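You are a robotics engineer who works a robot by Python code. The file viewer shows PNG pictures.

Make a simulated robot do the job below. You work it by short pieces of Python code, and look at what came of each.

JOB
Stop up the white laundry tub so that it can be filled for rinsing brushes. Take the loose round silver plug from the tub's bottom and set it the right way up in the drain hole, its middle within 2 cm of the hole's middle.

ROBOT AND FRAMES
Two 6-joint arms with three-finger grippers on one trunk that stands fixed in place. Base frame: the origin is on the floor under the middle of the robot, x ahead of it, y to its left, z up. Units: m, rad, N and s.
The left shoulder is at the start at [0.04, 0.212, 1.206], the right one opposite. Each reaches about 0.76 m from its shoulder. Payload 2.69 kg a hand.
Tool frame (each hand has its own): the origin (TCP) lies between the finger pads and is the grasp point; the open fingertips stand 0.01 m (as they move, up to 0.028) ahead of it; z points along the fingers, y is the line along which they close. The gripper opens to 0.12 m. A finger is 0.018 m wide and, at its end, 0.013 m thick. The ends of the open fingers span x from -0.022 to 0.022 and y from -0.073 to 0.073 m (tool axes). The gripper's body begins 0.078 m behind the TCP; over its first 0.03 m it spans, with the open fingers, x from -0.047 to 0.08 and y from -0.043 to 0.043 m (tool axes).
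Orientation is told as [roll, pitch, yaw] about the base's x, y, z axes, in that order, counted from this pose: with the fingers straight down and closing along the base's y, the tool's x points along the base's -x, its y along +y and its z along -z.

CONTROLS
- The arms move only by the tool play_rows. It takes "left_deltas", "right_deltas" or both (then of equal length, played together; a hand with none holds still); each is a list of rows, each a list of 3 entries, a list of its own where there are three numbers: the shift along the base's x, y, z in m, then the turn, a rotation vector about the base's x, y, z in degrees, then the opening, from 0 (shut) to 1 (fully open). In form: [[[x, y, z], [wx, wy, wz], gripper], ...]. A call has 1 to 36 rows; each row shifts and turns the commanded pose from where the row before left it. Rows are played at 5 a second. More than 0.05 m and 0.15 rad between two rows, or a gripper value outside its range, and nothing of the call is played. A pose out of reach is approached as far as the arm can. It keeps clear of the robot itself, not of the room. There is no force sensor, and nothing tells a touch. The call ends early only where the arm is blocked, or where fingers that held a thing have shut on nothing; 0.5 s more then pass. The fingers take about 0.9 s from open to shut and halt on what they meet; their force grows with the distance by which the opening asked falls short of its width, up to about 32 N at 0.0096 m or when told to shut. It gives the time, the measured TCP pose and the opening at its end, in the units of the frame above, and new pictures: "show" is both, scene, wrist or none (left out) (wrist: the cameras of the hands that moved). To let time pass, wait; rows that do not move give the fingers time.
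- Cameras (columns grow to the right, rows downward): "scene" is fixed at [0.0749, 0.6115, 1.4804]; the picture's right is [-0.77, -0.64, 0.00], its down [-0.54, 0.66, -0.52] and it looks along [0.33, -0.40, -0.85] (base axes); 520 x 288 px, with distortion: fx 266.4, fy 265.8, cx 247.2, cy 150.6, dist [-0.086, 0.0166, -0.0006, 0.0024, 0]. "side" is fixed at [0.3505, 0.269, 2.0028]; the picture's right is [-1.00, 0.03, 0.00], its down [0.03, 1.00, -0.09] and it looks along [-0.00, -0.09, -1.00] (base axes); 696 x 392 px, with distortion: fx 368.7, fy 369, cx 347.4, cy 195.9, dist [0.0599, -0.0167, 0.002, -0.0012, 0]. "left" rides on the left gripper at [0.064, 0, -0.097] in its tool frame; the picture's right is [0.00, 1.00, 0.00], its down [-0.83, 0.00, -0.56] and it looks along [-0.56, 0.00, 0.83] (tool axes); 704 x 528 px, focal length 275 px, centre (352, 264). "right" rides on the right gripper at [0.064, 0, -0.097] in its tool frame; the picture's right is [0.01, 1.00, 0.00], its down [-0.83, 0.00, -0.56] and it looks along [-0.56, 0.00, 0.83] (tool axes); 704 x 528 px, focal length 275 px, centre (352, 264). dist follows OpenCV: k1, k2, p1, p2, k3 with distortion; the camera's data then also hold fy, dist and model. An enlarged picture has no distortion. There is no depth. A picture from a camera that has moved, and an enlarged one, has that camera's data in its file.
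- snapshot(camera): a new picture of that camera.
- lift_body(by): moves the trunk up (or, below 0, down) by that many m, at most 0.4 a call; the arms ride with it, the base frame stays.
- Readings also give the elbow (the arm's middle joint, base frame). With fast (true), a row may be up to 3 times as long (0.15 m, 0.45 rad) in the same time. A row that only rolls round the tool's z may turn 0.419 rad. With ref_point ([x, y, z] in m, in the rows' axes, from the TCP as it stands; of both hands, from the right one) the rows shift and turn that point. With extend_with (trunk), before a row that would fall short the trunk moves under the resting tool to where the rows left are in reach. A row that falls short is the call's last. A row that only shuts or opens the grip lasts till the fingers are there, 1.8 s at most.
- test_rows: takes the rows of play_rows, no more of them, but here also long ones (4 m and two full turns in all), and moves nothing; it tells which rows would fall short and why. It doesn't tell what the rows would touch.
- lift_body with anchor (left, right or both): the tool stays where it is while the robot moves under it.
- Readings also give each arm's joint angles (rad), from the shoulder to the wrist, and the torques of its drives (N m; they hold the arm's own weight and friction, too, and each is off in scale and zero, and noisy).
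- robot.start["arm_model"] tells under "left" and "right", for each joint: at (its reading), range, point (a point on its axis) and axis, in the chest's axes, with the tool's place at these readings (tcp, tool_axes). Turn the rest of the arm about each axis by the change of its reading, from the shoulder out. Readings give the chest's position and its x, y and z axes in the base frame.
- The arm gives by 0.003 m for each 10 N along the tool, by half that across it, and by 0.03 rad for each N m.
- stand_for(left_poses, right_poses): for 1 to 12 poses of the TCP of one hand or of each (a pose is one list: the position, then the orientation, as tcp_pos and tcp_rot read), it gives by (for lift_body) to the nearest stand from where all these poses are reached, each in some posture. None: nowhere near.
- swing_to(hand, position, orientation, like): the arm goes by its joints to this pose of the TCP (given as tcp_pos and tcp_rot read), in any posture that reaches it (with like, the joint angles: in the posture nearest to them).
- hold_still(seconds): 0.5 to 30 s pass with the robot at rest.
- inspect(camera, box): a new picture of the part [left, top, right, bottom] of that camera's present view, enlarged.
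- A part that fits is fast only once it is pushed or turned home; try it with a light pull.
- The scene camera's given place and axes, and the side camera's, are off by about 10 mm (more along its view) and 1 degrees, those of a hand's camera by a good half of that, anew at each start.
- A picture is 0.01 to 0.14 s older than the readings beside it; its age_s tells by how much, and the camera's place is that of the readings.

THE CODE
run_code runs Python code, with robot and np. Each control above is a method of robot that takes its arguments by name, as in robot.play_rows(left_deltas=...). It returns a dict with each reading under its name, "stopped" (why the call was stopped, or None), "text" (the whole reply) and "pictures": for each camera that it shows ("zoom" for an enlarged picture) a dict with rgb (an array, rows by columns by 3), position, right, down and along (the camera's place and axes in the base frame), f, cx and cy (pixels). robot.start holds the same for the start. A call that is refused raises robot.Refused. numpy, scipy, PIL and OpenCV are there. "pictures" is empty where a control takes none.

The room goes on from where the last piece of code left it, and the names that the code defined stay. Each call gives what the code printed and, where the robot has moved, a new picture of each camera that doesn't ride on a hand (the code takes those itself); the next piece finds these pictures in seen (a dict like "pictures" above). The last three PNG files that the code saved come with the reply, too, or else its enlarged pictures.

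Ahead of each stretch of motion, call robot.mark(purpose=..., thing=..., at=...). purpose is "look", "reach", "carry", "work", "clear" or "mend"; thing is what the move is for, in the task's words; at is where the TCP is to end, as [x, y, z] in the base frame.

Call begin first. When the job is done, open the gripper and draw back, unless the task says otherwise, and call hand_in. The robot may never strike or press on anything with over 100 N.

Request:
begin()

```text
The code runs in /workdir/runs/start0.
t: 0.0
left_tcp_pos: [0.3266, 0.3443, 0.8244]
left_tcp_rot: [0.0, -0.001, -0.001]
left_grip_width: 0.1199
left_joint angles: [0.136, 0.586, 0.0, 1.913, 0.644, -1.988, 0.204]
left_joint torques: [7.58, 6.05, 0.59, 4.94, -0.08, -0.14, -0.18]
left_elbow: [0.1018, 0.3755, 0.9671]
right_tcp_pos: [0.429, -0.3535, 0.7992]
right_tcp_rot: [-0.001, 0.002, 0.002]
right_grip_width: 0.1202
right_joint angles: [0.496, 0.386, 0.0, 1.328, 0.349, -1.84, -0.094]
right_joint torques: [13.04, 4.08, 1.65, 4.77, -0.04, 0.22, -0.06]
right_elbow: [0.1933, -0.3209, 0.9804]
trunk travel left (down, up): [-0.333, 0.164]
chest position: [-0.0004, -0.0005, 1.2054]
chest axes: [[1.0, 0.0, -0.0002], [0.0, 1.0, 0.0], [0.0002, 0.0, 1.0]]
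at 0 s; pictures: scene, side
```

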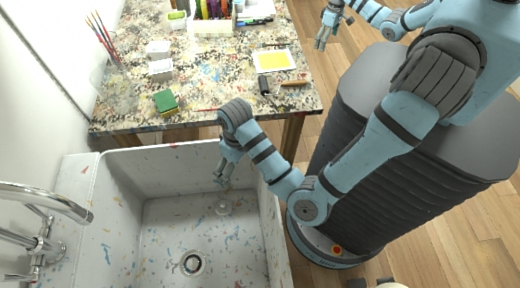

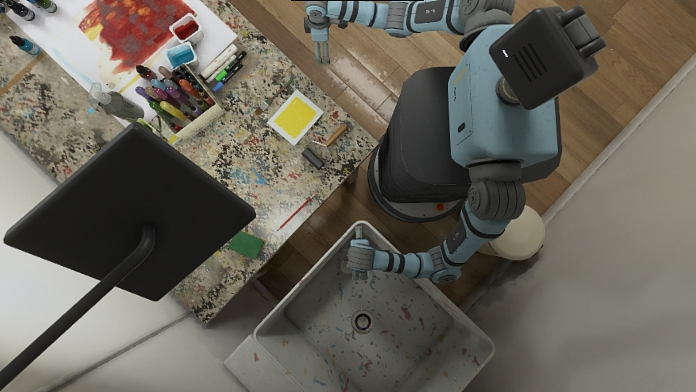

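```python
print(robot.start.keys())
print(robot.start['text'])
import json
print(robot.start['arm_model'])
for k,v in robot.start['pictures'].items():
    print(k,{a:b for a,b in v.items() if a!='rgb'})
from PIL import Image
z1=robot.inspect(camera='scene',box=[160,170,280,288])
z2=robot.inspect(camera='side',box=[310,240,420,350])
s=robot.snapshot(camera='left')
Image.fromarray(z1['pictures']['zoom']['rgb']).save('a.png')
Image.fromarray(z2['pictures']['zoom']['rgb']).save('b.png')
Image.fromarray(s['pictures']['left']['rgb']).save('c.png')
print(s['text'])
```

```text
dict_keys(['stopped', 'text', 't', 'left_tcp_pos', 'left_tcp_rot', 'left_grip_width', 'left_joint angles', 'left_joint torques', 'left_elbow', 'right_tcp_pos', 'right_tcp_rot', 'right_grip_width', 'right_joint angles', 'right_joint torques', 'right_elbow', 'trunk travel left (down, up)', 'chest position', 'chest axes', 'pictures', 'arm_model'])
t: 0.0
left_tcp_pos: [0.3266, 0.3443, 0.8244]
left_tcp_rot: [0.0, -0.001, -0.001]
left_grip_width: 0.1199
left_joint angles: [0.136, 0.586, 0.0, 1.913, 0.644, -1.988, 0.204]
left_joint torques: [7.58, 6.05, 0.59, 4.94, -0.08, -0.14, -0.18]
left_elbow: [0.1018, 0.3755, 0.9671]
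right_tcp_pos: [0.429, -0.3535, 0.7992]
right_tcp_rot: [-0.001, 0.002, 0.002]
right_grip_width: 0.1202
right_joint angles: [0.496, 0.386, 0.0, 1.328, 0.349, -1.84, -0.094]
right_joint torques: [13.04, 4.08, 1.65, 4.77, -0.04, 0.22, -0.06]
right_elbow: [0.1933, -0.3209, 0.9804]
trunk travel left (down, up): [-0.333, 0.164]
chest position: [-0.0004, -0.0005, 1.2054]
chest axes: [[1.0, 0.0, -0.0002], [0.0, 1.0, 0.0], [0.0002, 0.0, 1.0]]
{'left': {'at': [0.13561, 0.58713, 0.0, 1.9134, 0.64385, -1.98706, 0.2049], 'range': [[-1.15192, 2.96706], [-0.40143, 2.56563], [0.0, 0.0], [0.03491, 2.51327], [-2.86234, 2.86234], [-2.00713, 2.00713], [-3.00197, 3.00197]], 'point': [[0.0398, 0.1473, 0.0001], [0.0398, 0.212, 0.0001], [0.0497, 0.2607, -0.0724], [0.1003, 0.3744, -0.2379], [0.1809, 0.3747, -0.2273], [0.3264, 0.3444, -0.1615], [0.3264, 0.3444, -0.2165]], 'axis': [[0.0, -1.0, 0.0], [0.9908, 0.0, 0.1354], [0.0, 0.0, 0.0], [0.075, -0.8325, -0.549], [-0.8954, 0.1861, -0.4046], [-0.2035, -0.9791, 0.0], [-0.0002, 0.0, 1.0]], 'slides': [False, False, False, False, False, False, False], 'tcp': [0.3264, 0.3444, -0.3819], 'tool_axes': [[-1.0, 0.0, -0.0002], [0.0, 1.0, 0.0], [0.0002, 0.0, -1.0]]}, 'right': {'at': [0.49498, 0.38519, 0.0, 1.3282, 0.34959, -1.8394, -0.09425], 'range': [[-1.15192, 2.96706], [-0.40143, 2.56563], [0.0, 0.0], [0.03491, 2.51327], [-2.86234, 2.86234], [-2.00713, 2.00713], [-3.00197, 3.00197]], 'point': [[0.0398, -0.1474, 0.0001], [0.0398, -0.2121, 0.0001], [0.0785, -0.2451, -0.0716], [0.1933, -0.3223, -0.2257], [0.2726, -0.3393, -0.2306], [0.4286, -0.3539, -0.1874], [0.4286, -0.354, -0.2424]], 'axis': [[0.0, -1.0, 0.0], [-0.8799, 0.0, -0.4752], [0.0, 0.0, 0.0], [-0.1786, -0.9267, 0.3306], [0.9599, -0.0903, 0.2654], [-0.0938, -0.9956, 0.0004], [0.0, -0.0004, -1.0]],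 'slides': [False, False, False, False, False, False, False], 'tcp': [0.4286, -0.354, -0.4078], 'tool_axes': [[-1.0, -0.0004, 0.0], [-0.0004, 1.0, -0.0004], [0.0, -0.0004, -1.0]]}}
scene {'position': array([0.0749, 0.6115, 1.4804]), 'right': array([-0.7714, -0.6363,  0.    ]), 'down': array([-0.5429,  0.6582, -0.5215]), 'along': array([ 0.3318, -0.4023, -0.8532]), 'f': 266.4, 'cx': 247.2, 'cy': 150.6, 'fy': 265.8, 'dist': array([-0.086 ,  0.0166, -0.0006,  0.0024,  0.    ]), 'model': 'radial', 'age_s': 0.109}
right {'position': array([ 0.3661, -0.3549,  0.8937]), 'right': array([-0.0053,  1.    , -0.0016]), 'down': array([0.8313, 0.0054, 0.5558]), 'along': array([ 0.5558,  0.0017, -0.8313]), 'f': 275.2, 'cx': 352.0, 'cy': 264.0, 'age_s': 0.088}
left {'position': array([0.2626, 0.346 , 0.9204]), 'right': array([ 0.0033,  1.    , -0.    ]), 'down': array([ 0.8311, -0.0028,  0.5561]), 'along': array([ 0.5561, -0.0018, -0.8311]), 'f': 275.2, 'cx': 352.0, 'cy': 264.0, 'age_s': 0.093}
side {'position': array([0.3505, 0.269 , 2.0028]), 'right': array([-0.9995,  0.0316,  0.    ]), 'down': array([ 0.0315,  0.9956, -0.088 ]), 'along': array([-0.0028, -0.088 , -0.9961]), 'f': 368.7, 'cx': 347.4, 'cy': 195.9, 'fy': 369.0, 'dist': array([ 0.0599, -0.0167,  0.002 , -0.0012,  0.    ]), 'model': 'radial', 'age_s': 0.113}
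taken
at 0 s; pictures: a.png, b.png, c.png
```

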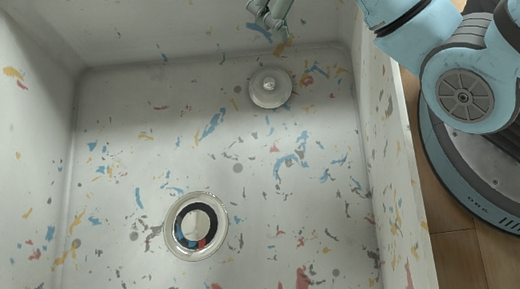

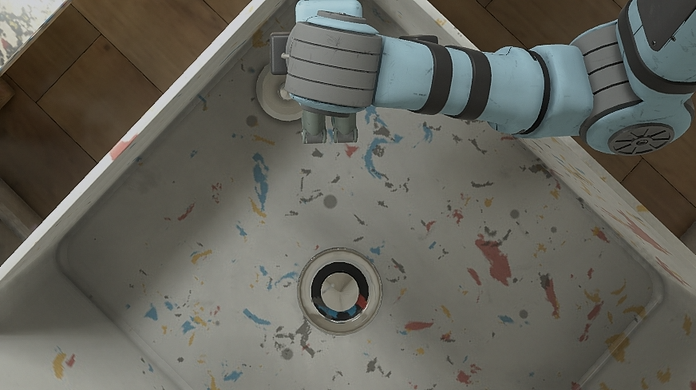

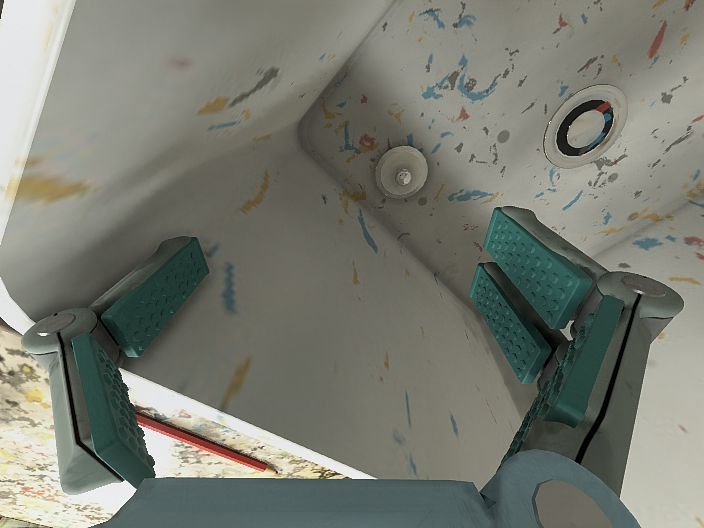

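```python
Z={}
def zoom(cam,box,name):
    r=robot.inspect(camera=cam,box=box)
    p=r['pictures']['zoom']; Z[name]=p
    Image.fromarray(p['rgb']).save(name+'.png')
    print(name,p['rgb'].shape,{a:b for a,b in p.items() if a!='rgb'})
    return p
zoom('left',[342,128,462,218],'lp');zoom('left',[525,80,645,170],'ld');zoom('scene',[198,193,248,221],'sp');
```

```text
lp (528, 704, 3) {'position': array([0.2626, 0.346 , 0.9204]), 'right': array([ 0.0033,  1.    , -0.    ]), 'down': array([ 0.8311, -0.0028,  0.5561]), 'along': array([ 0.5561, -0.0018, -0.8311]), 'f': 1614.3, 'cx': 58.7, 'cy': 797.9, 'age_s': 0.093}
ld (528, 704, 3) {'position': array([0.2626, 0.346 , 0.9204]), 'right': array([ 0.0033,  1.    , -0.    ]), 'down': array([ 0.8311, -0.0028,  0.5561]), 'along': array([ 0.5561, -0.0018, -0.8311]), 'f': 1614.3, 'cx': -1014.9, 'cy': 1079.5, 'age_s': 0.093}
sp (289, 520, 3) {'position': array([0.0749, 0.6115, 1.4804]), 'right': array([-0.7714, -0.6363,  0.    ]), 'down': array([-0.5429,  0.6582, -0.5215]), 'along': array([ 0.3318, -0.4023, -0.8532]), 'f': 2686.7, 'cx': 506.9, 'cy': -430.1, 'age_s': 0.109}
at 0 s; pictures: lp.png, ld.png, sp.png
```

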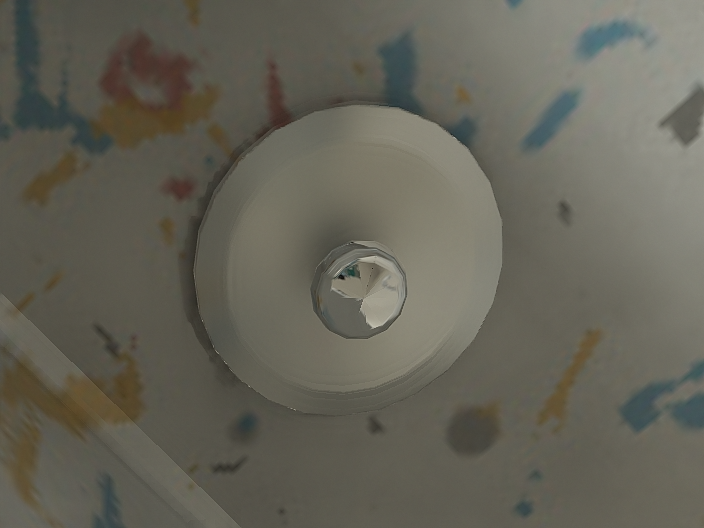

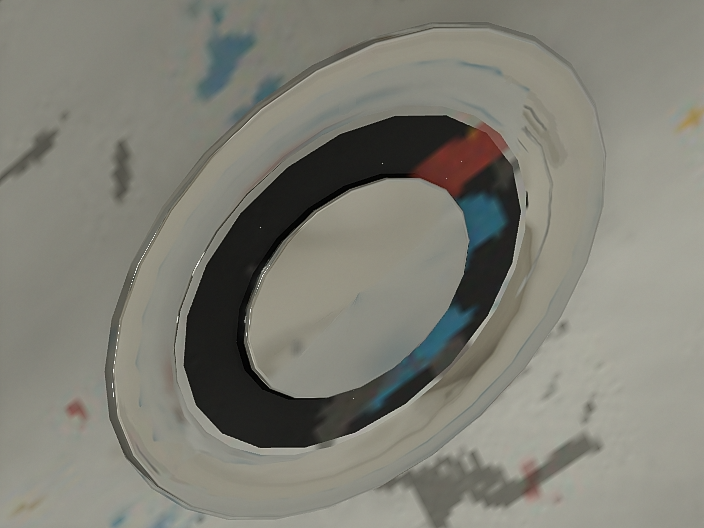

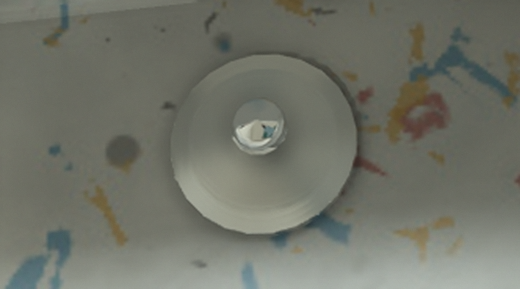

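```python
zoom('scene',[162,246,222,280],'sd');zoom('side',[332,305,392,339],'td');zoom('side',[322,260,382,294],'tp');
```

```text
sd (289, 520, 3) {'position': array([0.0749, 0.6115, 1.4804]), 'right': array([-0.7714, -0.6363,  0.    ]), 'down': array([-0.5429,  0.6582, -0.5215]), 'along': array([ 0.3318, -0.4023, -0.8532]), 'f': 2077.6, 'cx': 703.7, 'cy': -755.5, 'age_s': 0.109}
td (390, 696, 3) {'position': array([0.3505, 0.269 , 2.0028]), 'right': array([-0.9995,  0.0316,  0.    ]), 'down': array([ 0.0315,  0.9956, -0.088 ]), 'along': array([-0.0028, -0.088 , -0.9961]), 'f': 4305.5, 'cx': 178.3, 'cy': -1263.0, 'age_s': 0.113}
tp (390, 696, 3) {'position': array([0.3505, 0.269 , 2.0028]), 'right': array([-0.9995,  0.0316,  0.    ]), 'down': array([ 0.0315,  0.9956, -0.088 ]), 'along': array([-0.0028, -0.088 , -0.9961]), 'f': 4269.1, 'cx': 294.7, 'cy': -738.8, 'age_s': 0.113}
at 0 s; pictures: sd.png, td.png, tp.png
```

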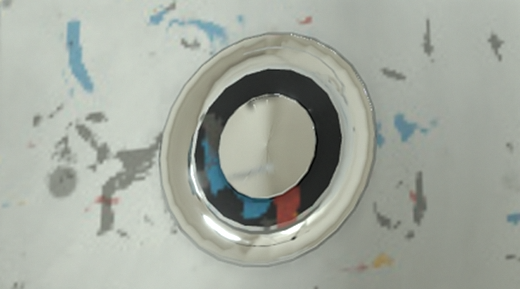

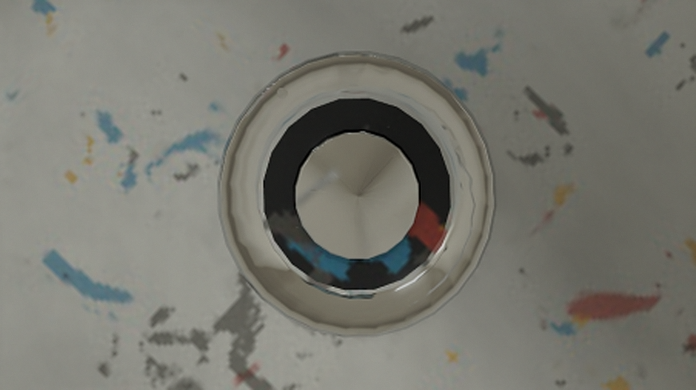

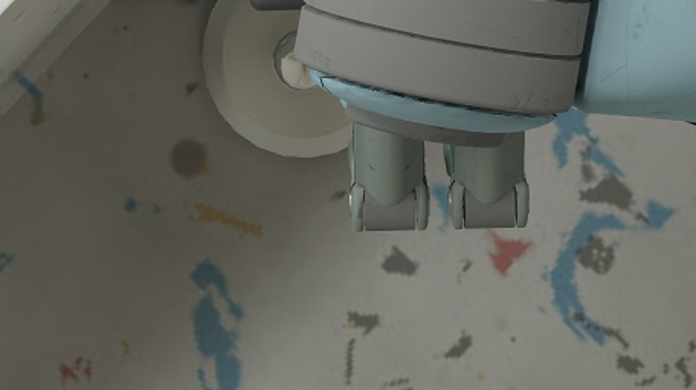

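```python
def ray(p,u,v):
    d=p['along']+p['right']*(u-p['cx'])/p['f']+p['down']*(v-p['cy'])/p.get('fy',p['f'])
    return np.array(p['position']),d/np.linalg.norm(d)
def tri(obs):
    A=np.zeros((3,3));b=np.zeros(3);R=[]
    for n,u,v in obs:
        o,d=ray(Z[n],u,v);M=np.eye(3)-np.outer(d,d);A+=M;b+=M@o;R.append((o,M))
    x=np.linalg.solve(A,b)
    return x.round(4),[round(float(np.linalg.norm(M@(x-o))),4) for o,M in R]
def onz(p,u,v,z):
    o,d=ray(p,u,v);return o+d*(z-o[2])/d[2]
def proj(p,x):
    q=np.array(x)-p['position'];w=q@p['along']
    return np.array([p['cx']+p['f']*(q@p['right'])/w,p['cy']+p['f']*(q@p['down'])/w])
for nm,o in dict(dot=[('lp',472,431),('sp',122,150),('tp',188,158)],drain=[('ld',357,289),('sd',267,147),('td',357,195)],knob=[('lp',360,293),('sp',259,127)],disc=[('lp',349,259),('sp',264,144),('tp',300,60)]).items():
    print(nm,tri(o), tri(o[:2]), tri([o[0],o[-1]]))
```

```text
dot (array([0.3946, 0.4444, 0.551 ]), [0.0094, 0.0076, 0.0042]) (array([0.3986, 0.4463, 0.5439]), [0.0081, 0.0081]) (array([0.3911, 0.4362, 0.5851]), [0.001, 0.001])
drain (array([0.3043, 0.6254, 0.5533]), [0.009, 0.0076, 0.0028]) (array([0.3053, 0.6275, 0.5514]), [0.0082, 0.0082]) (array([0.3073, 0.6176, 0.5696]), [0.0039, 0.0039])
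knob (array([0.3616, 0.4124, 0.558 ]), [0.0077, 0.0077]) (array([0.3616, 0.4124, 0.558 ]), [0.0077, 0.0077]) (array([0.3616, 0.4124, 0.558 ]), [0.0077, 0.0077])
disc (array([0.3562, 0.4117, 0.5486]), [0.0082, 0.0057, 0.0034]) (array([0.3603, 0.4124, 0.5395]), [0.0066, 0.0066]) (array([0.3534, 0.4053, 0.589 ]), [0.001, 0.001])
at 0 s; pictures: none, as the robot has not moved
```

```python
zoom('scene',[30,120,330,288],'sA');zoom('side',[210,205,530,392],'tA');
s=robot.snapshot(camera='scene')['pictures']['scene']
Image.fromarray(s['rgb']).resize((1560,864),Image.LANCZOS).save('sfull.png')
```

```text
sA (289, 520, 3) {'position': array([0.0749, 0.6115, 1.4804]), 'right': array([-0.7714, -0.6363,  0.    ]), 'down': array([-0.5429,  0.6582, -0.5215]), 'along': array([ 0.3318, -0.4023, -0.8532]), 'f': 422.1, 'cx': 380.1, 'cy': 51.3, 'age_s': 0.109}
tA (390, 696, 3) {'position': array([0.3505, 0.269 , 2.0028]), 'right': array([-0.9995,  0.0316,  0.    ]), 'down': array([ 0.0315,  0.9956, -0.088 ]), 'along': array([-0.0028, -0.088 , -0.9961]), 'f': 782.0, 'cx': 300.9, 'cy': -18.7, 'age_s': 0.113}
at 0 s; pictures: sA.png, tA.png, sfull.png
```

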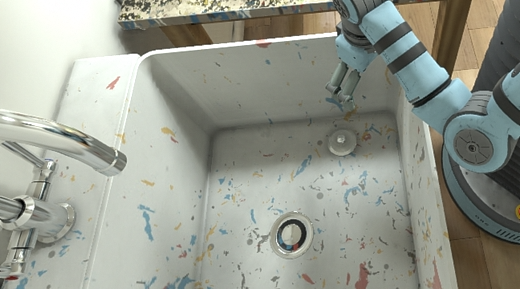

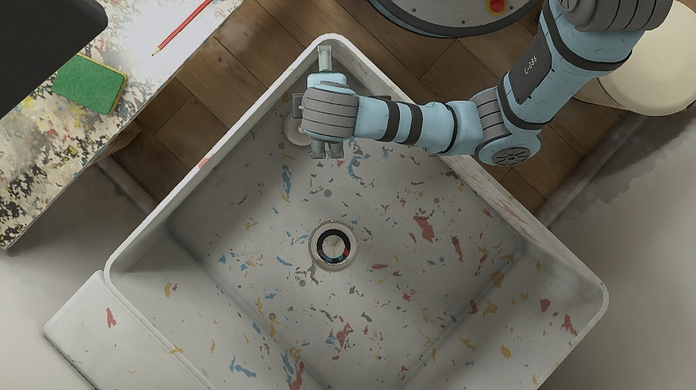

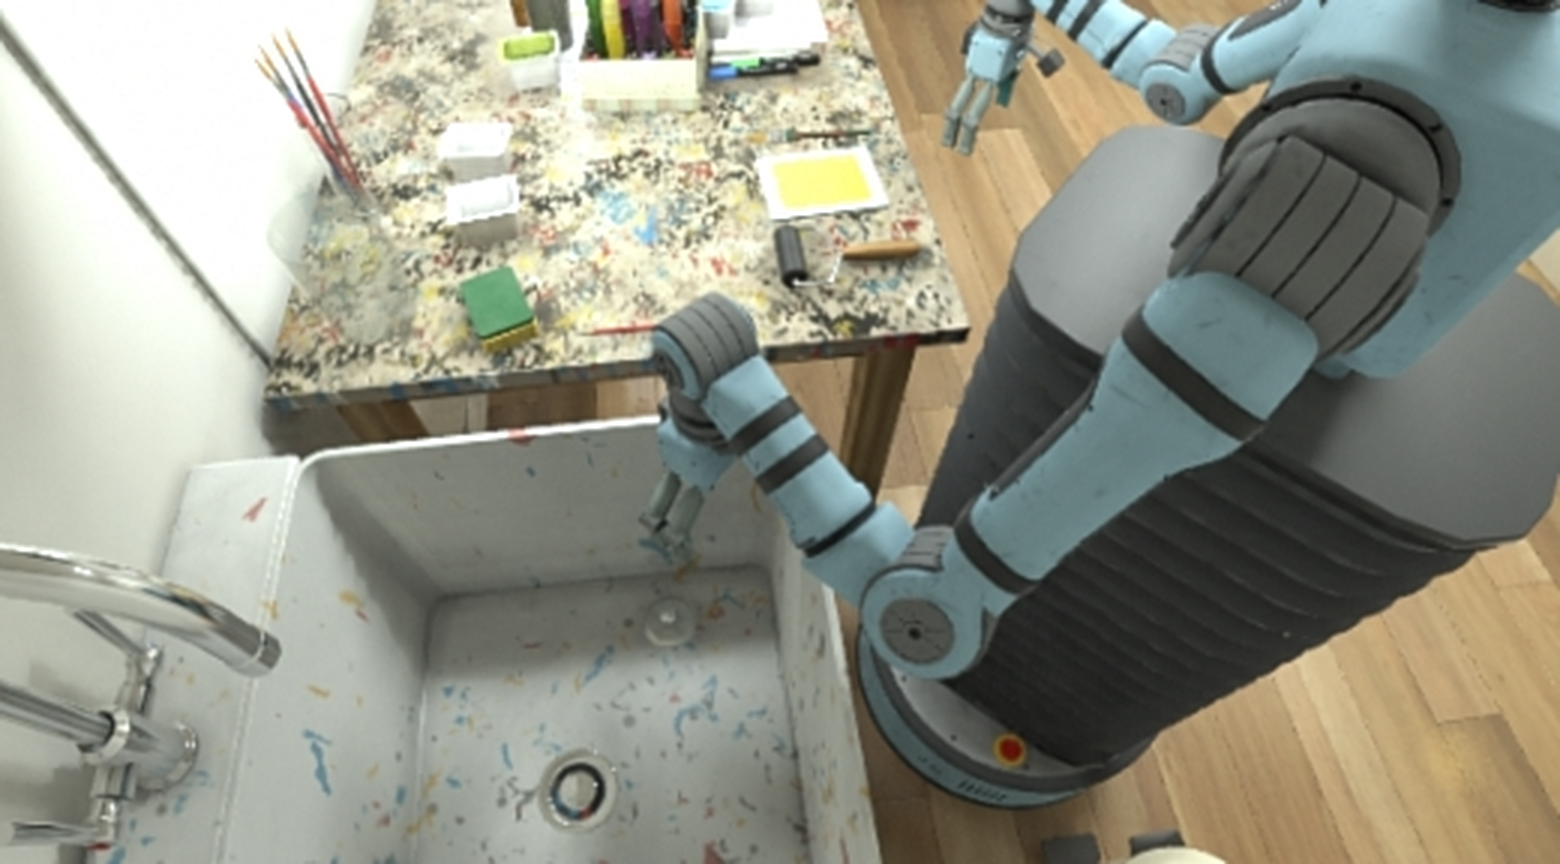

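```python
print(tri([('sA',263,45),('tA',203,163)]),tri([('sA',113,83),('tA',110,317)]),tri([('sA',76,60),('tA',43,330)]))
zr=0.82
for nm,uv in dict(c_near=(329,34),c_table=(104,272),c_left=(608,293),e1=(300,60),e2=(150,217),e3=(400,90),e4=(560,245),e5=(560,365)).items():
    print(nm,onz(Z['tA'],*uv,zr).round(3))
for nm,uv in dict(f_table=(166,227),f_left=(527,247),f3=(225,165),f4=(460,187),f5=(290,360)).items():
    print(nm,onz(Z['tA'],*uv,0.55).round(3))
for nm,uv in dict(f_table=(212,131),f_near=(396,112),f_l=(415,280)).items():
    print(nm,onz(Z['sA'],*uv,0.55).round(3))
for nm,uv in dict(r1=(150,51),r2=(335,34),r3=(428,140),r4=(455,280)).items():
    print(nm,onz(Z['sA'],*uv,zr).round(3))
L0=robot.start['pictures']['left']
for nm,uv in dict(fc=(298,130),f1=(385,10),f2=(440,275)).items():
    print(nm,onz(L0,*uv,0.55).round(3))
for nm,uv in dict(r1=(72,0),r2=(10,230),r2b=(0,280),r3=(135,375),r4=(370,478)).items():
    print(nm,onz(L0,*uv,zr).round(3))
for z in (0.95,1.0,1.05,1.1): print(onz(Z['sA'],120,163,z))
```

```text
(array([0.5003, 0.4301, 0.8306]), [0.0005, 0.0005]) (array([0.6396, 0.6462, 0.8323]), [0.0017, 0.0017]) (array([0.7388, 0.6633, 0.825 ]), [0.0012, 0.0012])
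c_near [0.307 0.246 0.82 ]
c_table [0.65  0.584 0.82 ]
c_left [-0.089  0.637  0.82 ]
e1 [0.352 0.283 0.82 ]
e2 [0.581 0.507 0.82 ]
e3 [0.204 0.333 0.82 ]
e4 [-0.022  0.567  0.82 ]
e5 [-0.012  0.737  0.82 ]
f_table [0.605 0.58  0.55 ]
f_left [-0.048  0.636  0.55 ]
f3 [0.496 0.473 0.55 ]
f4 [0.068 0.526 0.55 ]
f5 [0.387 0.82  0.55 ]
f_table [0.599 0.587 0.55 ]
f_near [0.3   0.279 0.55 ]
f_l [0.053 0.531 0.55 ]
r1 [0.658 0.568 0.82 ]
r2 [0.421 0.325 0.82 ]
r3 [0.164 0.381 0.82 ]
r4 [0.017 0.519 0.82 ]
fc [0.313 0.28  0.55 ]
f1 [0.205 0.379 0.55 ]
f2 [0.533 0.492 0.55 ]
r1 [0.245 0.271 0.82 ]
r2 [0.313 0.207 0.82 ]
r2b [0.338 0.185 0.82 ]
r3 [0.41  0.215 0.82 ]
r4 [0.565 0.361 0.82 ]
[0.42992891 0.69924145 0.95      ]
[0.39646087 0.6909702  1.        ]
[0.36299284 0.68269895 1.05      ]
[0.3295248  0.67442769 1.1       ]
at 0 s; pictures: none, as the robot has not moved
```

```python
zoom('side',[305,215,421,281],'tB');zoom('scene',[180,125,296,190],'sB');zoom('left',[0,0,352,264],'lB');
for n in ('tB','sB'):
    for x in ([0.3266,0.3443-0.073,0.8144],[0.3266-0.022,0.3443+0.073,0.8144],[0.3266+0.022,0.3443+0.073,0.8144],[0.3266,0.3443,1.0448]):
        print(n,proj(Z[n],x))
```

```text
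tB (390, 696, 3) {'position': array([0.3505, 0.269 , 2.0028]), 'right': array([-0.9995,  0.0316,  0.    ]), 'down': array([ 0.0315,  0.9956, -0.088 ]), 'along': array([-0.0028, -0.088 , -0.9961]), 'f': 2188.6, 'cx': 255.6, 'cy': -112.9, 'age_s': 0.113}
sB (289, 520, 3) {'position': array([0.0749, 0.6115, 1.4804]), 'right': array([-0.7714, -0.6363,  0.    ]), 'down': array([-0.5429,  0.6582, -0.5215]), 'along': array([ 0.3318, -0.4023, -0.8532]), 'f': 1171.6, 'cx': 301.3, 'cy': 113.5, 'age_s': 0.109}
lB (528, 704, 3) {'position': array([0.2626, 0.346 , 0.9204]), 'right': array([ 0.0033,  1.    , -0.    ]), 'down': array([ 0.8311, -0.0028,  0.5561]), 'along': array([ 0.5561, -0.0018, -0.8311]), 'f': 550.3, 'cx': 704.0, 'cy': 528.0, 'age_s': 0.093}
tB [299.90477794  83.31505713]
tB [350.11554992 355.87229123]
tB [267.9109294  358.51267657]
tB [316.26144782 253.18095227]
sB [334.44184169  93.81717897]
sB [214.35713981 267.19923247]
sB [162.13498892 226.19032589]
sB [251.03045365 -64.22685314]
at 0 s; pictures: tB.png, sB.png, lB.png
```

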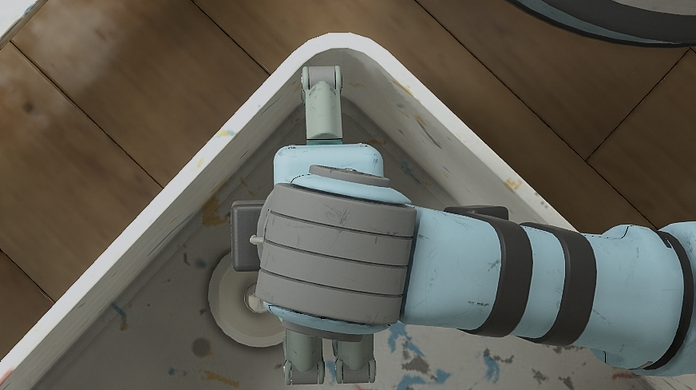

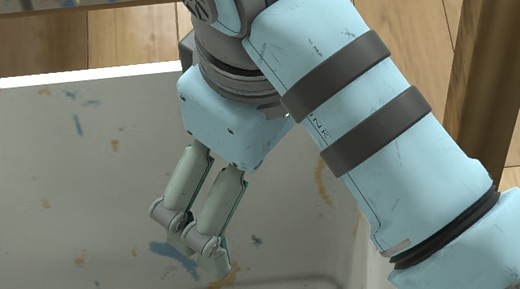

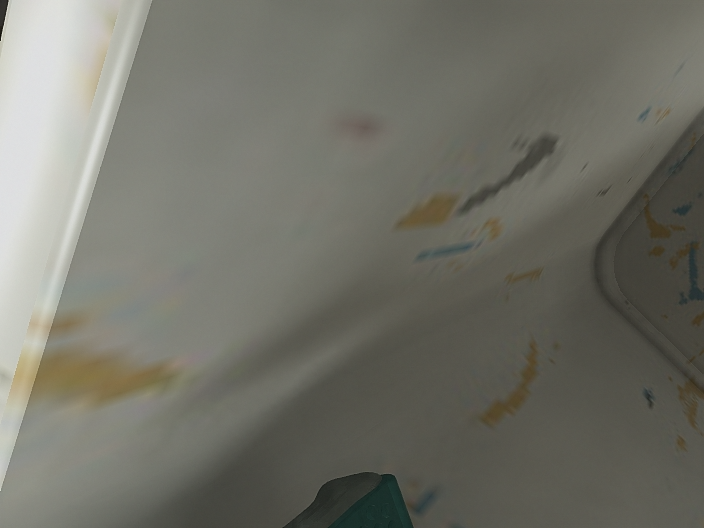

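```python
import cv2
zoom('left',[100,300,404,528],'lC')
zoom('left',[300,0,704,303],'lF');zoom('side',[300,255,440,365],'tF');zoom('scene',[135,190,275,288],'sF')
def rect(p,z,x0=0.1,x1=0.6,y0=0.3,y1=0.8,res=0.0007):
    xs=np.arange(x1,x0,-res);ys=np.arange(y0,y1,res)
    X,Y=np.meshgrid(xs,ys);P=np.stack([X,Y,np.full_like(X,z)],-1)-p['position']
    w=P@p['along'];u=p['cx']+p['f']*(P@p['right'])/w;v=p['cy']+p['f']*(P@p['down'])/w
    return cv2.remap(p['rgb'],(u-.5).astype('f4'),(v-.5).astype('f4'),cv2.INTER_LINEAR),u,v
RR={n:rect(Z[n],0.55) for n in('lF','tF','sF')}
Image.fromarray(np.hstack([RR[n][0] for n in RR])).save('rect.png')
Image.fromarray(Z['lC']['rgb']).save('lC2.png')
```

```text
lC (528, 704, 3) {'position': array([0.2626, 0.346 , 0.9204]), 'right': array([ 0.0033,  1.    , -0.    ]), 'down': array([ 0.8311, -0.0028,  0.5561]), 'along': array([ 0.5561, -0.0018, -0.8311]), 'f': 637.2, 'cx': 583.6, 'cy': -83.4, 'age_s': 0.093}
lF (528, 704, 3) {'position': array([0.2626, 0.346 , 0.9204]), 'right': array([ 0.0033,  1.    , -0.    ]), 'down': array([ 0.8311, -0.0028,  0.5561]), 'along': array([ 0.5561, -0.0018, -0.8311]), 'f': 479.5, 'cx': 90.6, 'cy': 460.0, 'age_s': 0.093}
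tF (390, 696, 3) {'position': array([0.3505, 0.269 , 2.0028]), 'right': array([-0.9995,  0.0316,  0.    ]), 'down': array([ 0.0315,  0.9956, -0.088 ]), 'along': array([-0.0028, -0.088 , -0.9961]), 'f': 1331.2, 'cx': 266.9, 'cy': -211.9, 'age_s': 0.113}
sF (289, 520, 3) {'position': array([0.0749, 0.6115, 1.4804]), 'right': array([-0.7714, -0.6363,  0.    ]), 'down': array([-0.5429,  0.6582, -0.5215]), 'along': array([ 0.3318, -0.4023, -0.8532]), 'f': 739.7, 'cx': 383.5, 'cy': -110.0, 'age_s': 0.109}
at 0 s; pictures: tF.png, sF.png, lC2.png
```

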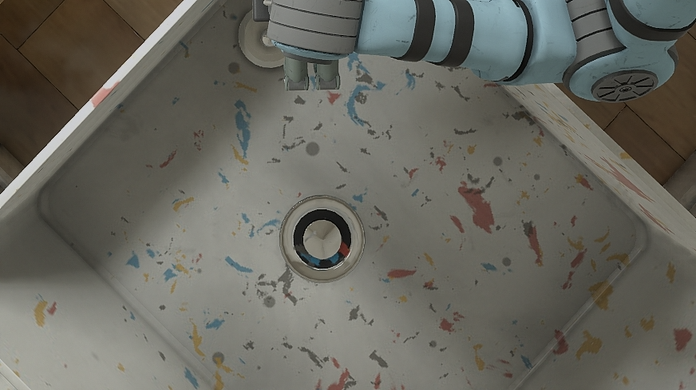

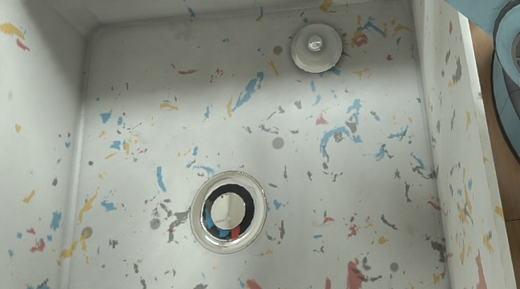

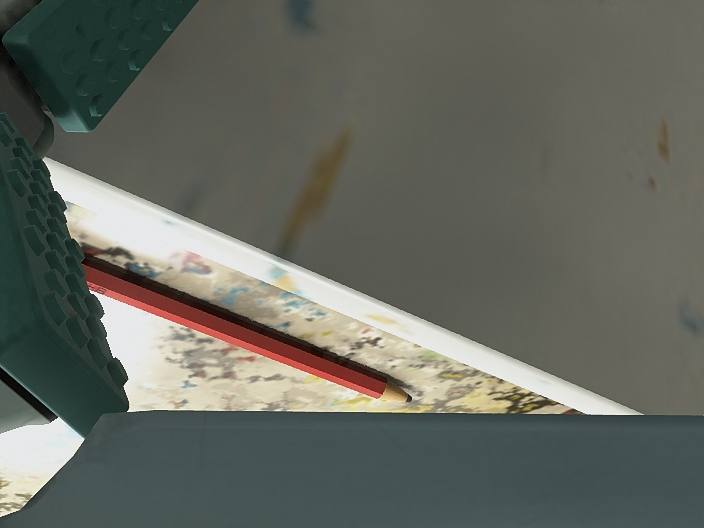

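```python
from scipy.optimize import least_squares
from scipy.spatial.transform import Rotation as Ro
def hp(im):
    g=im.astype('f4');b=cv2.GaussianBlur(g,(0,0),12);return cv2.GaussianBlur((g-b)/(b+20),(0,0),1.5)
def match(A,B,pt,h=30,s=45):
    x,y=pt
    if min(x,y)<h+s or x>A.shape[1]-h-s-1 or y>A.shape[0]-h-s-1: return None
    r=cv2.matchTemplate(B[y-h-s:y+h+s+1,x-h-s:x+h+s+1],A[y-h:y+h+1,x-h:x+h+1],cv2.TM_CCOEFF_NORMED)
    j,i=np.unravel_index(r.argmax(),r.shape)
    if r.max()<0.8 or i in(0,2*s) or j in (0,2*s): return None
    dx=.5*(r[j,i-1]-r[j,i+1])/(r[j,i-1]-2*r[j,i]+r[j,i+1]);dy=.5*(r[j-1,i]-r[j+1,i])/(r[j-1,i]-2*r[j,i]+r[j+1,i])
    return (x+i-s+dx,y+j-s+dy)
def uvof(R,pt):
    return [float(cv2.getRectSubPix(R[k].astype('f4'),(1,1),(float(pt[0]),float(pt[1])))[0,0]) for k in(1,2)]
H={n:hp(RR[n][0]) for n in RR}
pts=cv2.goodFeaturesToTrack(np.abs(H['sF']).sum(2),120,0.005,30)[:,0].astype(int)
tracks=[]
for p in pts:
    X=np.array([0.6-p[0]*0.0007,0.3+p[1]*0.0007])
    if np.linalg.norm(X-[.305,.625])<.07 or np.linalg.norm(X-[.355,.41])<.06: continue
    t=[('sF',*uvof(RR['sF'],p))]
    for n in('lF','tF'):
        m=match(H['sF'],H[n],p)
        if m: t.append((n,*uvof(RR[n],m)))
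    if len(t)>1: tracks.append(t)
print(len(tracks),sum(len(t)==3 for t in tracks))
extra=[[('sA',263,45),('tA',203,163)],[('sA',113,83),('tA',110,317)],[('lC',278,272),('tB',228,135)],[('lC',382,320),('tB',199,163)],[('lB',100,60),('tB',513,185)][:0] or [('lB',25,365),('tB',398,86)],
 [('ld',357,289),('sd',267,147),('td',357,195)],[('lp',360,293),('sp',259,127)],[('lp',349,259),('sp',264,144),('tp',300,60)]]
def adj(p,c):
    R=Ro.from_rotvec(c[3:]).as_matrix();q=dict(p);q['position']=p['position']+c[:3]
    for k in('right','down','along'):q[k]=R@p[k]
    return q
ci=dict(l=0,s=1,t=2)
X0=np.array([tri(t)[0] for t in tracks+extra])
def res(v):
    C=v[:18].reshape(3,6);zf=v[18];X=v[19:].reshape(-1,3);r=[]
    r+=list(C[0]/np.array([.0035]*3+[.006]*3))+list(C[1]/np.array([.007]*3+[.011]*3))+list(C[2]/np.array([.007]*3+[.011]*3))
    P={n:adj(Z[n],C[ci[n[0]]]) for n in Z}
    for i,(t,x) in enumerate(zip(tracks+extra,X)):
        for n,u,w in t: r+=list((proj(P[n],x)-[u,w])/Z[n]['f']*np.linalg.norm(x-Z[n]['position'])/(0.0007 if i<len(tracks) else 0.002))
        if i<len(tracks): r.append((x[2]-zf)/0.002)
    r+=list((proj(P['tB'],[0.3266,0.3443,0.85])-[326,225])/2)
    return np.array(r)
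sol=least_squares(res,np.r_[np.zeros(18),0.55,X0.ravel()],loss='soft_l1',max_nfev=30)
print(sol.cost,sol.x[:18].reshape(3,6).round(4),sol.x[18]);print(sol.x[19:].reshape(-1,3)[-len(extra):].round(4))
C=sol.x[:18].reshape(3,6)
```

```text
49 24
401.4840760562171 [[-0.0045  0.0026 -0.007  -0.006   0.0109  0.0001]
 [-0.0007 -0.0007  0.0091  0.0018 -0.004  -0.0052]
 [ 0.001   0.0007 -0.0011  0.0005 -0.0026  0.0076]] 0.5440092903833782
[[0.5029 0.4302 0.834 ]
 [0.6421 0.6465 0.8372]
 [0.3666 0.298  0.8601]
 [0.3822 0.3121 0.8599]
 [0.2764 0.2763 0.8566]
 [0.304  0.6249 0.5499]
 [0.3587 0.4112 0.5576]
 [0.3557 0.4114 0.5468]]
at 0 s; pictures: none, as the robot has not moved
```

```python
sol=least_squares(res,np.r_[np.zeros(18),0.55,X0.ravel()],method='lm')
def rep():
    global C
    print(sol.cost,sol.x[:18].reshape(3,6).round(4),sol.x[18]);X=sol.x[19:].reshape(-1,3);print(X[-len(extra):].round(4))
    C=sol.x[:18].reshape(3,6)
    e=[]
    for t,x in zip(tracks+extra,X):
        e.append(max(np.linalg.norm(proj(adj(Z[n],C[ci[n[0]]]),x)-[u,w])/Z[n]['f']*np.linalg.norm(x-Z[n]['position']) for n,u,w in t))
    print((np.array(e)*1000).round(1));print(X[:len(tracks),2].round(3));print(sol.fun[-2:])
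    return e
e=rep()
```

```text
1335.85304545553 [[ 0.0138 -0.0051  0.0527 -0.0037  0.0128 -0.014 ]
 [-0.0528 -0.0177 -0.0413 -0.0369 -0.1216  0.0071]
 [-0.0071  0.0237 -0.0606 -0.0192 -0.0144  0.0098]] 0.6581841800485612
[[0.4875 0.4131 0.8999]
 [0.6097 0.6083 0.9097]
 [0.3704 0.2959 0.9239]
 [0.3845 0.3085 0.9238]
 [0.291  0.2769 0.922 ]
 [0.3169 0.5801 0.6562]
 [0.3612 0.3934 0.6768]
 [0.3619 0.3929 0.6611]]
[9.6 9.4 0.5 5.6 3.4 4.9 1.  8.4 0.5 0.7 6.1 2.4 1.3 1.8 2.8 2.5 0.6 0.7
 1.2 3.2 0.7 2.1 1.2 0.5 1.  1.  2.8 1.7 1.5 3.4 1.2 3.4 0.3 1.  0.4 0.4
 0.9 1.4 0.4 2.8 1.  0.2 2.2 0.7 0.8 3.3 1.6 0.9 3.5 5.3 3.  2.6 2.4 1.3
 3.8 0.8 3.3]
[0.675 0.682 0.656 0.653 0.654 0.656 0.656 0.675 0.657 0.655 0.679 0.656
 0.656 0.656 0.657 0.656 0.657 0.656 0.657 0.653 0.656 0.656 0.659 0.657
 0.658 0.662 0.658 0.657 0.658 0.653 0.657 0.657 0.659 0.658 0.657 0.657
 0.655 0.659 0.656 0.652 0.657 0.658 0.657 0.656 0.658 0.653 0.655 0.656
 0.656]
[-0.51938089  0.68228802]
at 0 s; pictures: none, as the robot has not moved
```

```python
X=sol.x[19:].reshape(-1,3)
tracks=[t for t,x in zip(tracks,X) if x[2]<0.66]
X0=np.array([tri(t)[0] for t in tracks+extra])
dist=dict(l=0.4,s=1.0,t=1.4)
def res(v):
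    C=v[:18].reshape(3,6);zf=v[18];X=v[19:].reshape(-1,3);r=[]
    r+=list(C[0]/np.array([.0035]*3+[.006]*3))+list(C[1]/np.array([.007]*3+[.011]*3))+list(C[2]/np.array([.007]*3+[.011]*3))
    P={n:adj(Z[n],C[ci[n[0]]]) for n in Z}
    for i,(t,x) in enumerate(zip(tracks+extra,X)):
        for n,u,w in t: r+=list((proj(P[n],x)-[u,w])/Z[n]['f']*dist[n[0]]/(0.0007 if i<len(tracks) else 0.003))
        if i<len(tracks): r.append((x[2]-zf)/0.003)
    r+=list((proj(P['tB'],[0.3266,0.3443,0.85])-[326,225])/2)
    return np.array(r)
sol=least_squares(res,np.r_[np.zeros(18),0.55,X0.ravel()],method='lm');e=rep()
```

```text
11.862772678318574 [[ 0.0029  0.0015 -0.0018 -0.0084  0.0054  0.0002]
 [ 0.001  -0.0043  0.0109  0.0027 -0.0138 -0.0103]
 [-0.0011 -0.0025 -0.004   0.0019 -0.0103  0.0091]] 0.5529775317208773
[[0.5052 0.4262 0.8536]
 [0.6388 0.6376 0.8641]
 [0.3753 0.295  0.8622]
 [0.3911 0.3099 0.8625]
 [0.2839 0.2721 0.8588]
 [0.3134 0.6221 0.5553]
 [0.3651 0.4082 0.5734]
 [0.3646 0.4086 0.5544]]
[0.1 0.3 0.1 0.2 0.  0.1 0.1 0.2 0.  0.1 0.3 0.2 0.2 0.1 0.2 0.2 0.3 0.1
 0.1 0.1 0.3 0.4 0.1 0.5 0.2 0.2 0.1 0.1 0.1 0.1 0.2 0.2 0.1 0.2 0.2 0.1
 0.  0.2 0.2 0.1 0.3 0.9 0.2 0.2 1.5 1.6 1.5 0.5 3.7 0.9 0.2 1.5]
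[0.553 0.553 0.553 0.553 0.553 0.553 0.553 0.553 0.553 0.553 0.553 0.553
 0.553 0.552 0.553 0.553 0.553 0.553 0.553 0.553 0.553 0.553 0.553 0.553
 0.553 0.553 0.553 0.553 0.553 0.553 0.553 0.552 0.553 0.553 0.553 0.553
 0.553 0.552 0.553 0.553 0.553 0.554 0.554 0.553]
[-0.24661589 -0.00885441]
at 0 s; pictures: none, as the robot has not moved
```

```python
P={n:adj(Z[n],C[ci[n[0]]]) for n in Z}
zr=0.862;zf=0.553
def L(n,pts,z): return np.array([onz(P[n],u,v,z) for u,v in pts])[:,:2]
print('table wall inner', L('tB',[(300,68),(165,205),(10,385)],zr).round(3), L('lC',[(50,158),(640,412)],zr).round(3),L('tA',[(115,262)],zr).round(3))
print('table wall outer', L('tB',[(295,50),(165,187),(0,363)],zr).round(3))
print('near wall inner', L('tB',[(375,62),(545,225)],zr).round(3), L('lB',[(140,0),(15,400)],zr).round(3),L('tA',[(595,287)],zr).round(3))
print('near wall outer', L('tB',[(390,53),(580,230)],zr).round(3), L('lB',[(10,0)],zr).round(3),L('tA',[(603,284)],zr).round(3),L('sA',[(428,140),(455,280)],zr).round(3))
print('floor edges',L('lF',[(0,226),(148,17),(244,479)],zf+.01).round(3),L('tA',[(166,227),(527,247)],zf+.01).round(3))
def circ(p):
    A=np.c_[2*p,np.ones(len(p))];s=np.linalg.lstsq(A,(p**2).sum(1),rcond=None)[0];return s[:2].round(4),round(float(np.sqrt(s[2]+s[:2]@s[:2])),4)
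for z in(0.553,0.558,0.563,0.568):
    print(z,circ(L('lp',[(195,272),(217,190),(275,128),(345,104),(415,114),(467,148),(503,230),(482,328),(415,397),(330,415),(250,388),(208,338)],z)),circ(L('sp',[(171,150),(190,95),(225,64),(265,54),(320,68),(357,135),(340,195),(260,234),(200,212)],z)))
for z in(0.57,0.575,0.58,0.585,0.59):
    print(z,circ(L('lp',[(316,295),(330,260),(365,247),(400,265),(407,295),(390,328),(357,339),(328,325)],z)),circ(L('sp',[(233,125),(241,106),(258,99),(277,107),(284,125),(276,143),(258,150),(240,143)],z)))
for n,b in(('lp',(290,220,430,360)),('sp',(215,85,305,175))):
    Image.fromarray(Z[n]['rgb']).crop(b).resize((700,700),Image.BICUBIC).save(n+'k.png')
```

```text
table wall inner [[0.338 0.263]
 [0.409 0.331]
 [0.49  0.421]] [[0.345 0.27 ]
 [0.433 0.359]] [[0.632 0.562]]
table wall outer [[0.34  0.253]
 [0.409 0.322]
 [0.495 0.41 ]]
near wall inner [[0.299 0.26 ]
 [0.214 0.346]] [[0.255 0.304]
 [0.287 0.273]] [[-0.045  0.609]]
near wall outer [[0.291 0.256]
 [0.196 0.349]] [[0.255 0.294]] [[-0.056  0.605]] [[0.168 0.388]
 [0.029 0.522]]
floor edges [[0.312 0.283]
 [0.208 0.376]
 [0.521 0.483]] [[ 0.614  0.58 ]
 [-0.032  0.628]]
0.553 (array([0.3656, 0.4087]), 0.0343) (array([0.3658, 0.4068]), 0.034)
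0.558 (array([0.3643, 0.4079]), 0.0338) (array([0.3642, 0.4079]), 0.0338)
0.563 (array([0.3629, 0.407 ]), 0.0333) (array([0.3627, 0.4089]), 0.0336)
0.568 (array([0.3615, 0.4062]), 0.0329) (array([0.3611, 0.41  ]), 0.0335)
0.57 (array([0.3664, 0.4092]), 0.0098) (array([0.3668, 0.4069]), 0.0094)
0.575 (array([0.3649, 0.4083]), 0.0097) (array([0.3652, 0.408 ]), 0.0093)
0.58 (array([0.3635, 0.4075]), 0.0095) (array([0.3636, 0.4091]), 0.0093)
0.585 (array([0.362 , 0.4066]), 0.0094) (array([0.362 , 0.4102]), 0.0092)
0.59 (array([0.3606, 0.4057]), 0.0093) (array([0.3604, 0.4113]), 0.0092)
at 0 s; pictures: lpk.png, spk.png
```

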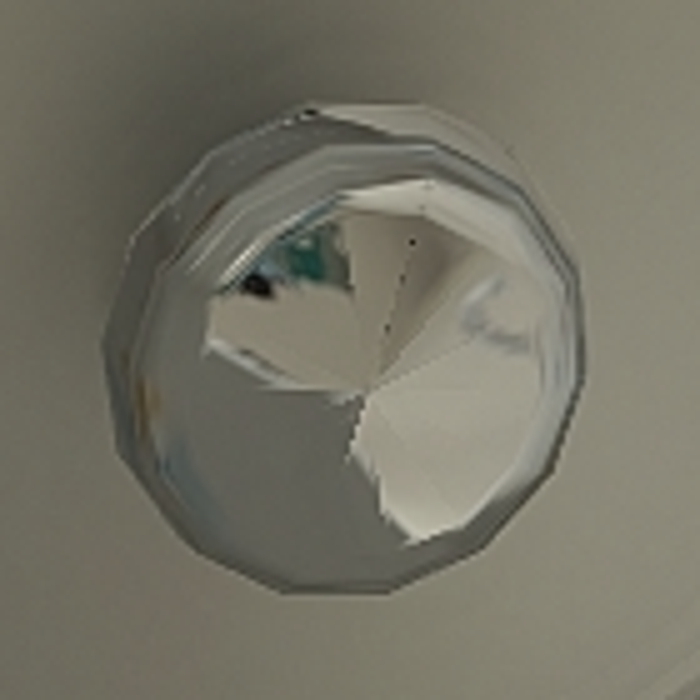

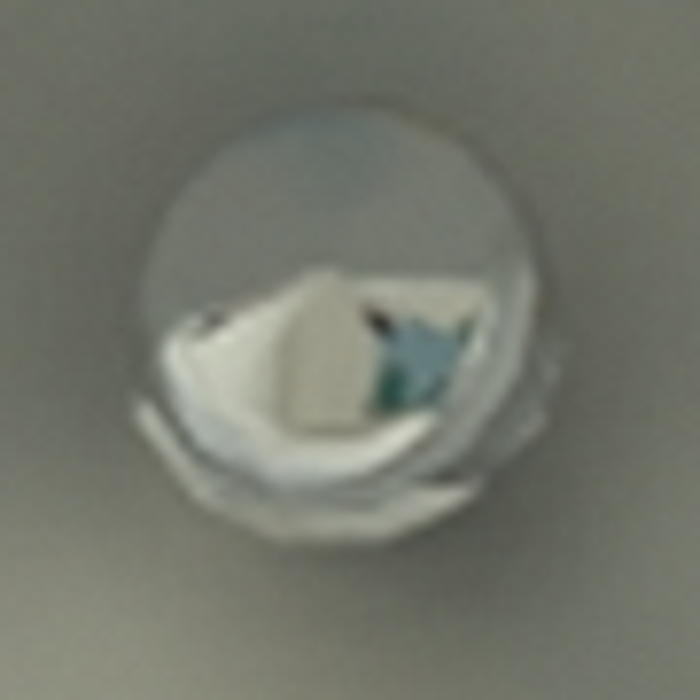

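```python
M=robot.start['arm_model']['left']
q0=np.array(M['at']);PT=np.array(M['point']);AX=np.array(M['axis']);RNG=np.array(M['range'])
tcp0=np.array(M['tcp']);R0=np.array(M['tool_axes']).T
RD=np.diag([-1.,1,-1])
def fk(q,h):
    R=np.eye(3);t=np.array([0,0,h]);T=[]
    for i in range(7):
        if i!=2:
            Ri=Ro.from_rotvec(AX[i]/np.linalg.norm(AX[i])*(q[i]-q0[i])).as_matrix()
            t=t+R@(PT[i]-Ri@PT[i]);R=R@Ri
        T.append((R,t))
    return R@tcp0+t,R@R0,T
idx=[0,1,3,4,5,6]
def ik(p,R,h,qs):
    def f(v):
        q=np.zeros(7);q[idx]=v;a,b,_=fk(q,h)
        return np.r_[a-p,0.2*Ro.from_matrix(b@R.T).as_rotvec()]
    s=least_squares(f,np.clip(qs[idx],RNG[idx,0]+1e-4,RNG[idx,1]-1e-4),bounds=(RNG[idx,0],RNG[idx,1]),max_nfev=60)
    q=np.zeros(7);q[idx]=s.x;return q,np.linalg.norm(s.fun)
ua=(PT[2]-PT[1]);ua/=np.linalg.norm(ua);fa=-AX[4]
SP=[(1,PT[1]+ua*s,0.045 if s<0.16 else 0.034,'up') for s in np.arange(0.08,0.281,0.02)]+[(1,PT[3]+AX[3]*s,0.04,'elb') for s in(-.012,0,.012)]+[(3,PT[5]-fa*s,0.04 if s>0.14 else 0.03,'fore') for s in np.arange(0.02,0.221,0.02)]+[(4,PT[5],0.045,'wrist'),(5,PT[6],0.036,'flange')]
def toolpts(w=0.05):
    o=[]
    for x in(-.047,.047):
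        for y in(-.043,.043):
            for z in(-.078,-.14): o.append(([x,y,z],0.0,'body'))
    for y in(-.025,.025):
        for z in(-.078,-.125): o.append(([.09,y,z],0.0,'cam'))
    for y in(-.025,.025): o.append(([-.055,y,-.13],0.0,'box'))
    for x in(-.022,.022):
        for y in(-1,1): o.append(([x,y*(w/2+.025),-.02],0.0,'fing'))
    return o
s2=np.sqrt(.5)
def segd(p,a,b):
    a=np.array(a);b=np.array(b);t=np.clip((p-a)@(b-a)/((b-a)@(b-a)),0,1);return np.linalg.norm(p-a-t*(b-a))
def walld(x):
    d1=segd(np.array([(x[0]+x[1])*s2,x[2]]),[0.553*s2,zr-.003],[0.578*s2,zf])-.005
    d2=segd(np.array([(x[1]-x[0])*s2,x[2]]),[-0.082*s2,zr-.003],[-0.044*s2,zf])-.005
    return d1,d2
def clear(q,h,w=0.05):
    p,R,T=fk(q,h);o={}
    for j,x,r,n in SP:
        o[n]=min(o.get(n,9),min(walld(T[j][0]@x+T[j][1]))-r)
    for x,r,n in toolpts(w): o[n]=min(o.get(n,9),min(walld(p+R@np.array(x)))-r)
    return o
def Rt(az,tilt,roll=0):
    # fingers lean toward azimuth az; roll 0: camera on the robot's side
    return Ro.from_euler('z',az,degrees=True).as_matrix()@Ro.from_euler('y',-tilt,degrees=True).as_matrix()@Ro.from_euler('z',roll,degrees=True).as_matrix()@RD
plug=np.array([0.364,0.408,0.59]);drain=np.array([0.313,0.622,0.59])
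for nm,p,azs in(('plug',plug,(0,-20,30)),('drain',drain,(45,60,80))):
  for tilt in(0,10,15,20,25):
    for az in azs if tilt else azs[:1]:
        out=[]
        for h in np.arange(1.24,0.97,-0.02):
            q,e=ik(p,Rt(az,tilt),h,np.array([.5,.6,0,.5,.7,-1,0]))
            if e<1e-3:
                c=clear(q,h);k=min(c,key=c.get);out.append('%.2f:%s %.3f(e%.2f)'%(h,k,c[k],q[3]))
                if len(out)>=4:break
        print(nm,tilt,az,out)
r=robot.snapshot(camera='right');Image.fromarray(r['pictures']['right']['rgb']).save('r.png')
```

```text
plug 0 0 ['1.18:fore -0.004(e0.50)', '1.16:fore -0.027(e0.75)', '1.14:fore -0.041(e0.92)', '1.12:fore -0.042(e1.05)']
plug 10 0 ['1.20:fore -0.013(e0.62)', '1.18:fore -0.031(e0.84)', '1.16:fore -0.042(e0.99)', '1.14:fore -0.042(e1.12)']
plug 10 -20 ['1.20:fore -0.003(e0.47)', '1.18:fore -0.025(e0.75)', '1.16:fore -0.038(e0.93)', '1.14:fore -0.039(e1.06)']
plug 10 30 ['1.22:fing 0.010(e0.21)', '1.20:fore -0.017(e0.68)', '1.18:fore -0.031(e0.88)', '1.16:fore -0.034(e1.03)']
plug 15 0 ['1.22:fore 0.001(e0.39)', '1.20:fore -0.019(e0.73)', '1.18:fore -0.032(e0.92)', '1.16:fore -0.034(e1.07)']
plug 15 -20 ['1.20:fore -0.011(e0.56)', '1.18:fore -0.030(e0.80)', '1.16:fore -0.044(e0.97)', '1.14:fore -0.044(e1.10)']
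plug 15 30 ['1.22:fore -0.015(e0.56)', '1.20:fore -0.028(e0.81)', '1.18:fore -0.030(e0.98)', '1.16:fore -0.031(e1.12)']
plug 20 0 ['1.22:fore -0.015(e0.52)', '1.20:fore -0.026(e0.79)', '1.18:fore -0.029(e0.97)', '1.16:fore -0.030(e1.11)']
plug 20 -20 ['1.20:fore -0.015(e0.60)', '1.18:fore -0.031(e0.83)', '1.16:fore -0.037(e0.99)', '1.14:fore -0.037(e1.12)']
plug 20 30 ['1.22:fore -0.026(e0.68)', '1.20:fore -0.030(e0.89)', '1.18:fore -0.031(e1.05)', '1.16:fore -0.032(e1.19)']
plug 25 0 ['1.22:fore -0.027(e0.57)', '1.20:fore -0.032(e0.83)', '1.18:fore -0.030(e1.00)', '1.16:fore -0.029(e1.14)']
plug 25 -20 ['1.20:fore -0.018(e0.58)', '1.18:fore -0.031(e0.82)', '1.16:fore -0.033(e0.99)', '1.14:fore -0.034(e1.13)']
plug 25 30 ['1.24:fore -0.030(e0.37)', '1.22:fore -0.028(e0.74)', '1.20:fore -0.031(e0.94)', '1.18:fore -0.033(e1.10)']
drain 0 45 ['1.02:up 0.003(e0.21)', '1.00:up -0.029(e0.53)', '0.98:up -0.035(e0.67)']
drain 10 45 ['1.08:fore -0.006(e0.46)', '1.06:elb -0.021(e0.67)', '1.04:elb -0.037(e0.81)', '1.02:elb -0.042(e0.91)']
drain 10 60 ['1.08:fore -0.007(e0.48)', '1.06:elb -0.023(e0.68)', '1.04:elb -0.039(e0.82)', '1.02:elb -0.043(e0.92)']
drain 10 80 ['1.08:fore 0.002(e0.37)', '1.06:elb -0.020(e0.63)', '1.04:elb -0.038(e0.78)', '1.02:elb -0.042(e0.89)']
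drain 15 45 ['1.10:fore -0.010(e0.52)', '1.08:fore -0.026(e0.73)', '1.06:fore -0.036(e0.86)', '1.04:fore -0.037(e0.97)']
drain 15 60 ['1.10:fore -0.012(e0.55)', '1.08:fore -0.029(e0.74)', '1.06:fore -0.036(e0.87)', '1.04:fore -0.035(e0.98)']
drain 15 80 ['1.10:fore -0.003(e0.43)', '1.08:fore -0.024(e0.67)', '1.06:elb -0.032(e0.82)', '1.04:elb -0.038(e0.93)']
drain 20 45 ['1.12:fore -0.009(e0.51)', '1.10:fore -0.024(e0.73)', '1.08:fore -0.031(e0.88)', '1.06:fore -0.038(e0.99)']
drain 20 60 ['1.12:fore -0.011(e0.54)', '1.10:fore -0.026(e0.75)', '1.08:fore -0.037(e0.89)', '1.06:fore -0.043(e1.01)']
drain 20 80 ['1.12:fore 0.003(e0.35)', '1.10:fore -0.026(e0.66)', '1.08:fore -0.040(e0.82)', '1.06:fore -0.040(e0.95)']
drain 25 45 ['1.14:fore -0.004(e0.38)', '1.12:fore -0.022(e0.68)', '1.10:fore -0.033(e0.85)', '1.08:fore -0.041(e0.98)']
drain 25 60 ['1.14:fore -0.006(e0.44)', '1.12:fore -0.027(e0.71)', '1.10:fore -0.039(e0.87)', '1.08:fore -0.043(e1.00)']
drain 25 80 ['1.12:fore -0.020(e0.58)', '1.10:fore -0.035(e0.78)', '1.08:fore -0.039(e0.92)', '1.06:fore -0.040(e1.04)']
at 0 s; pictures: r.png
```

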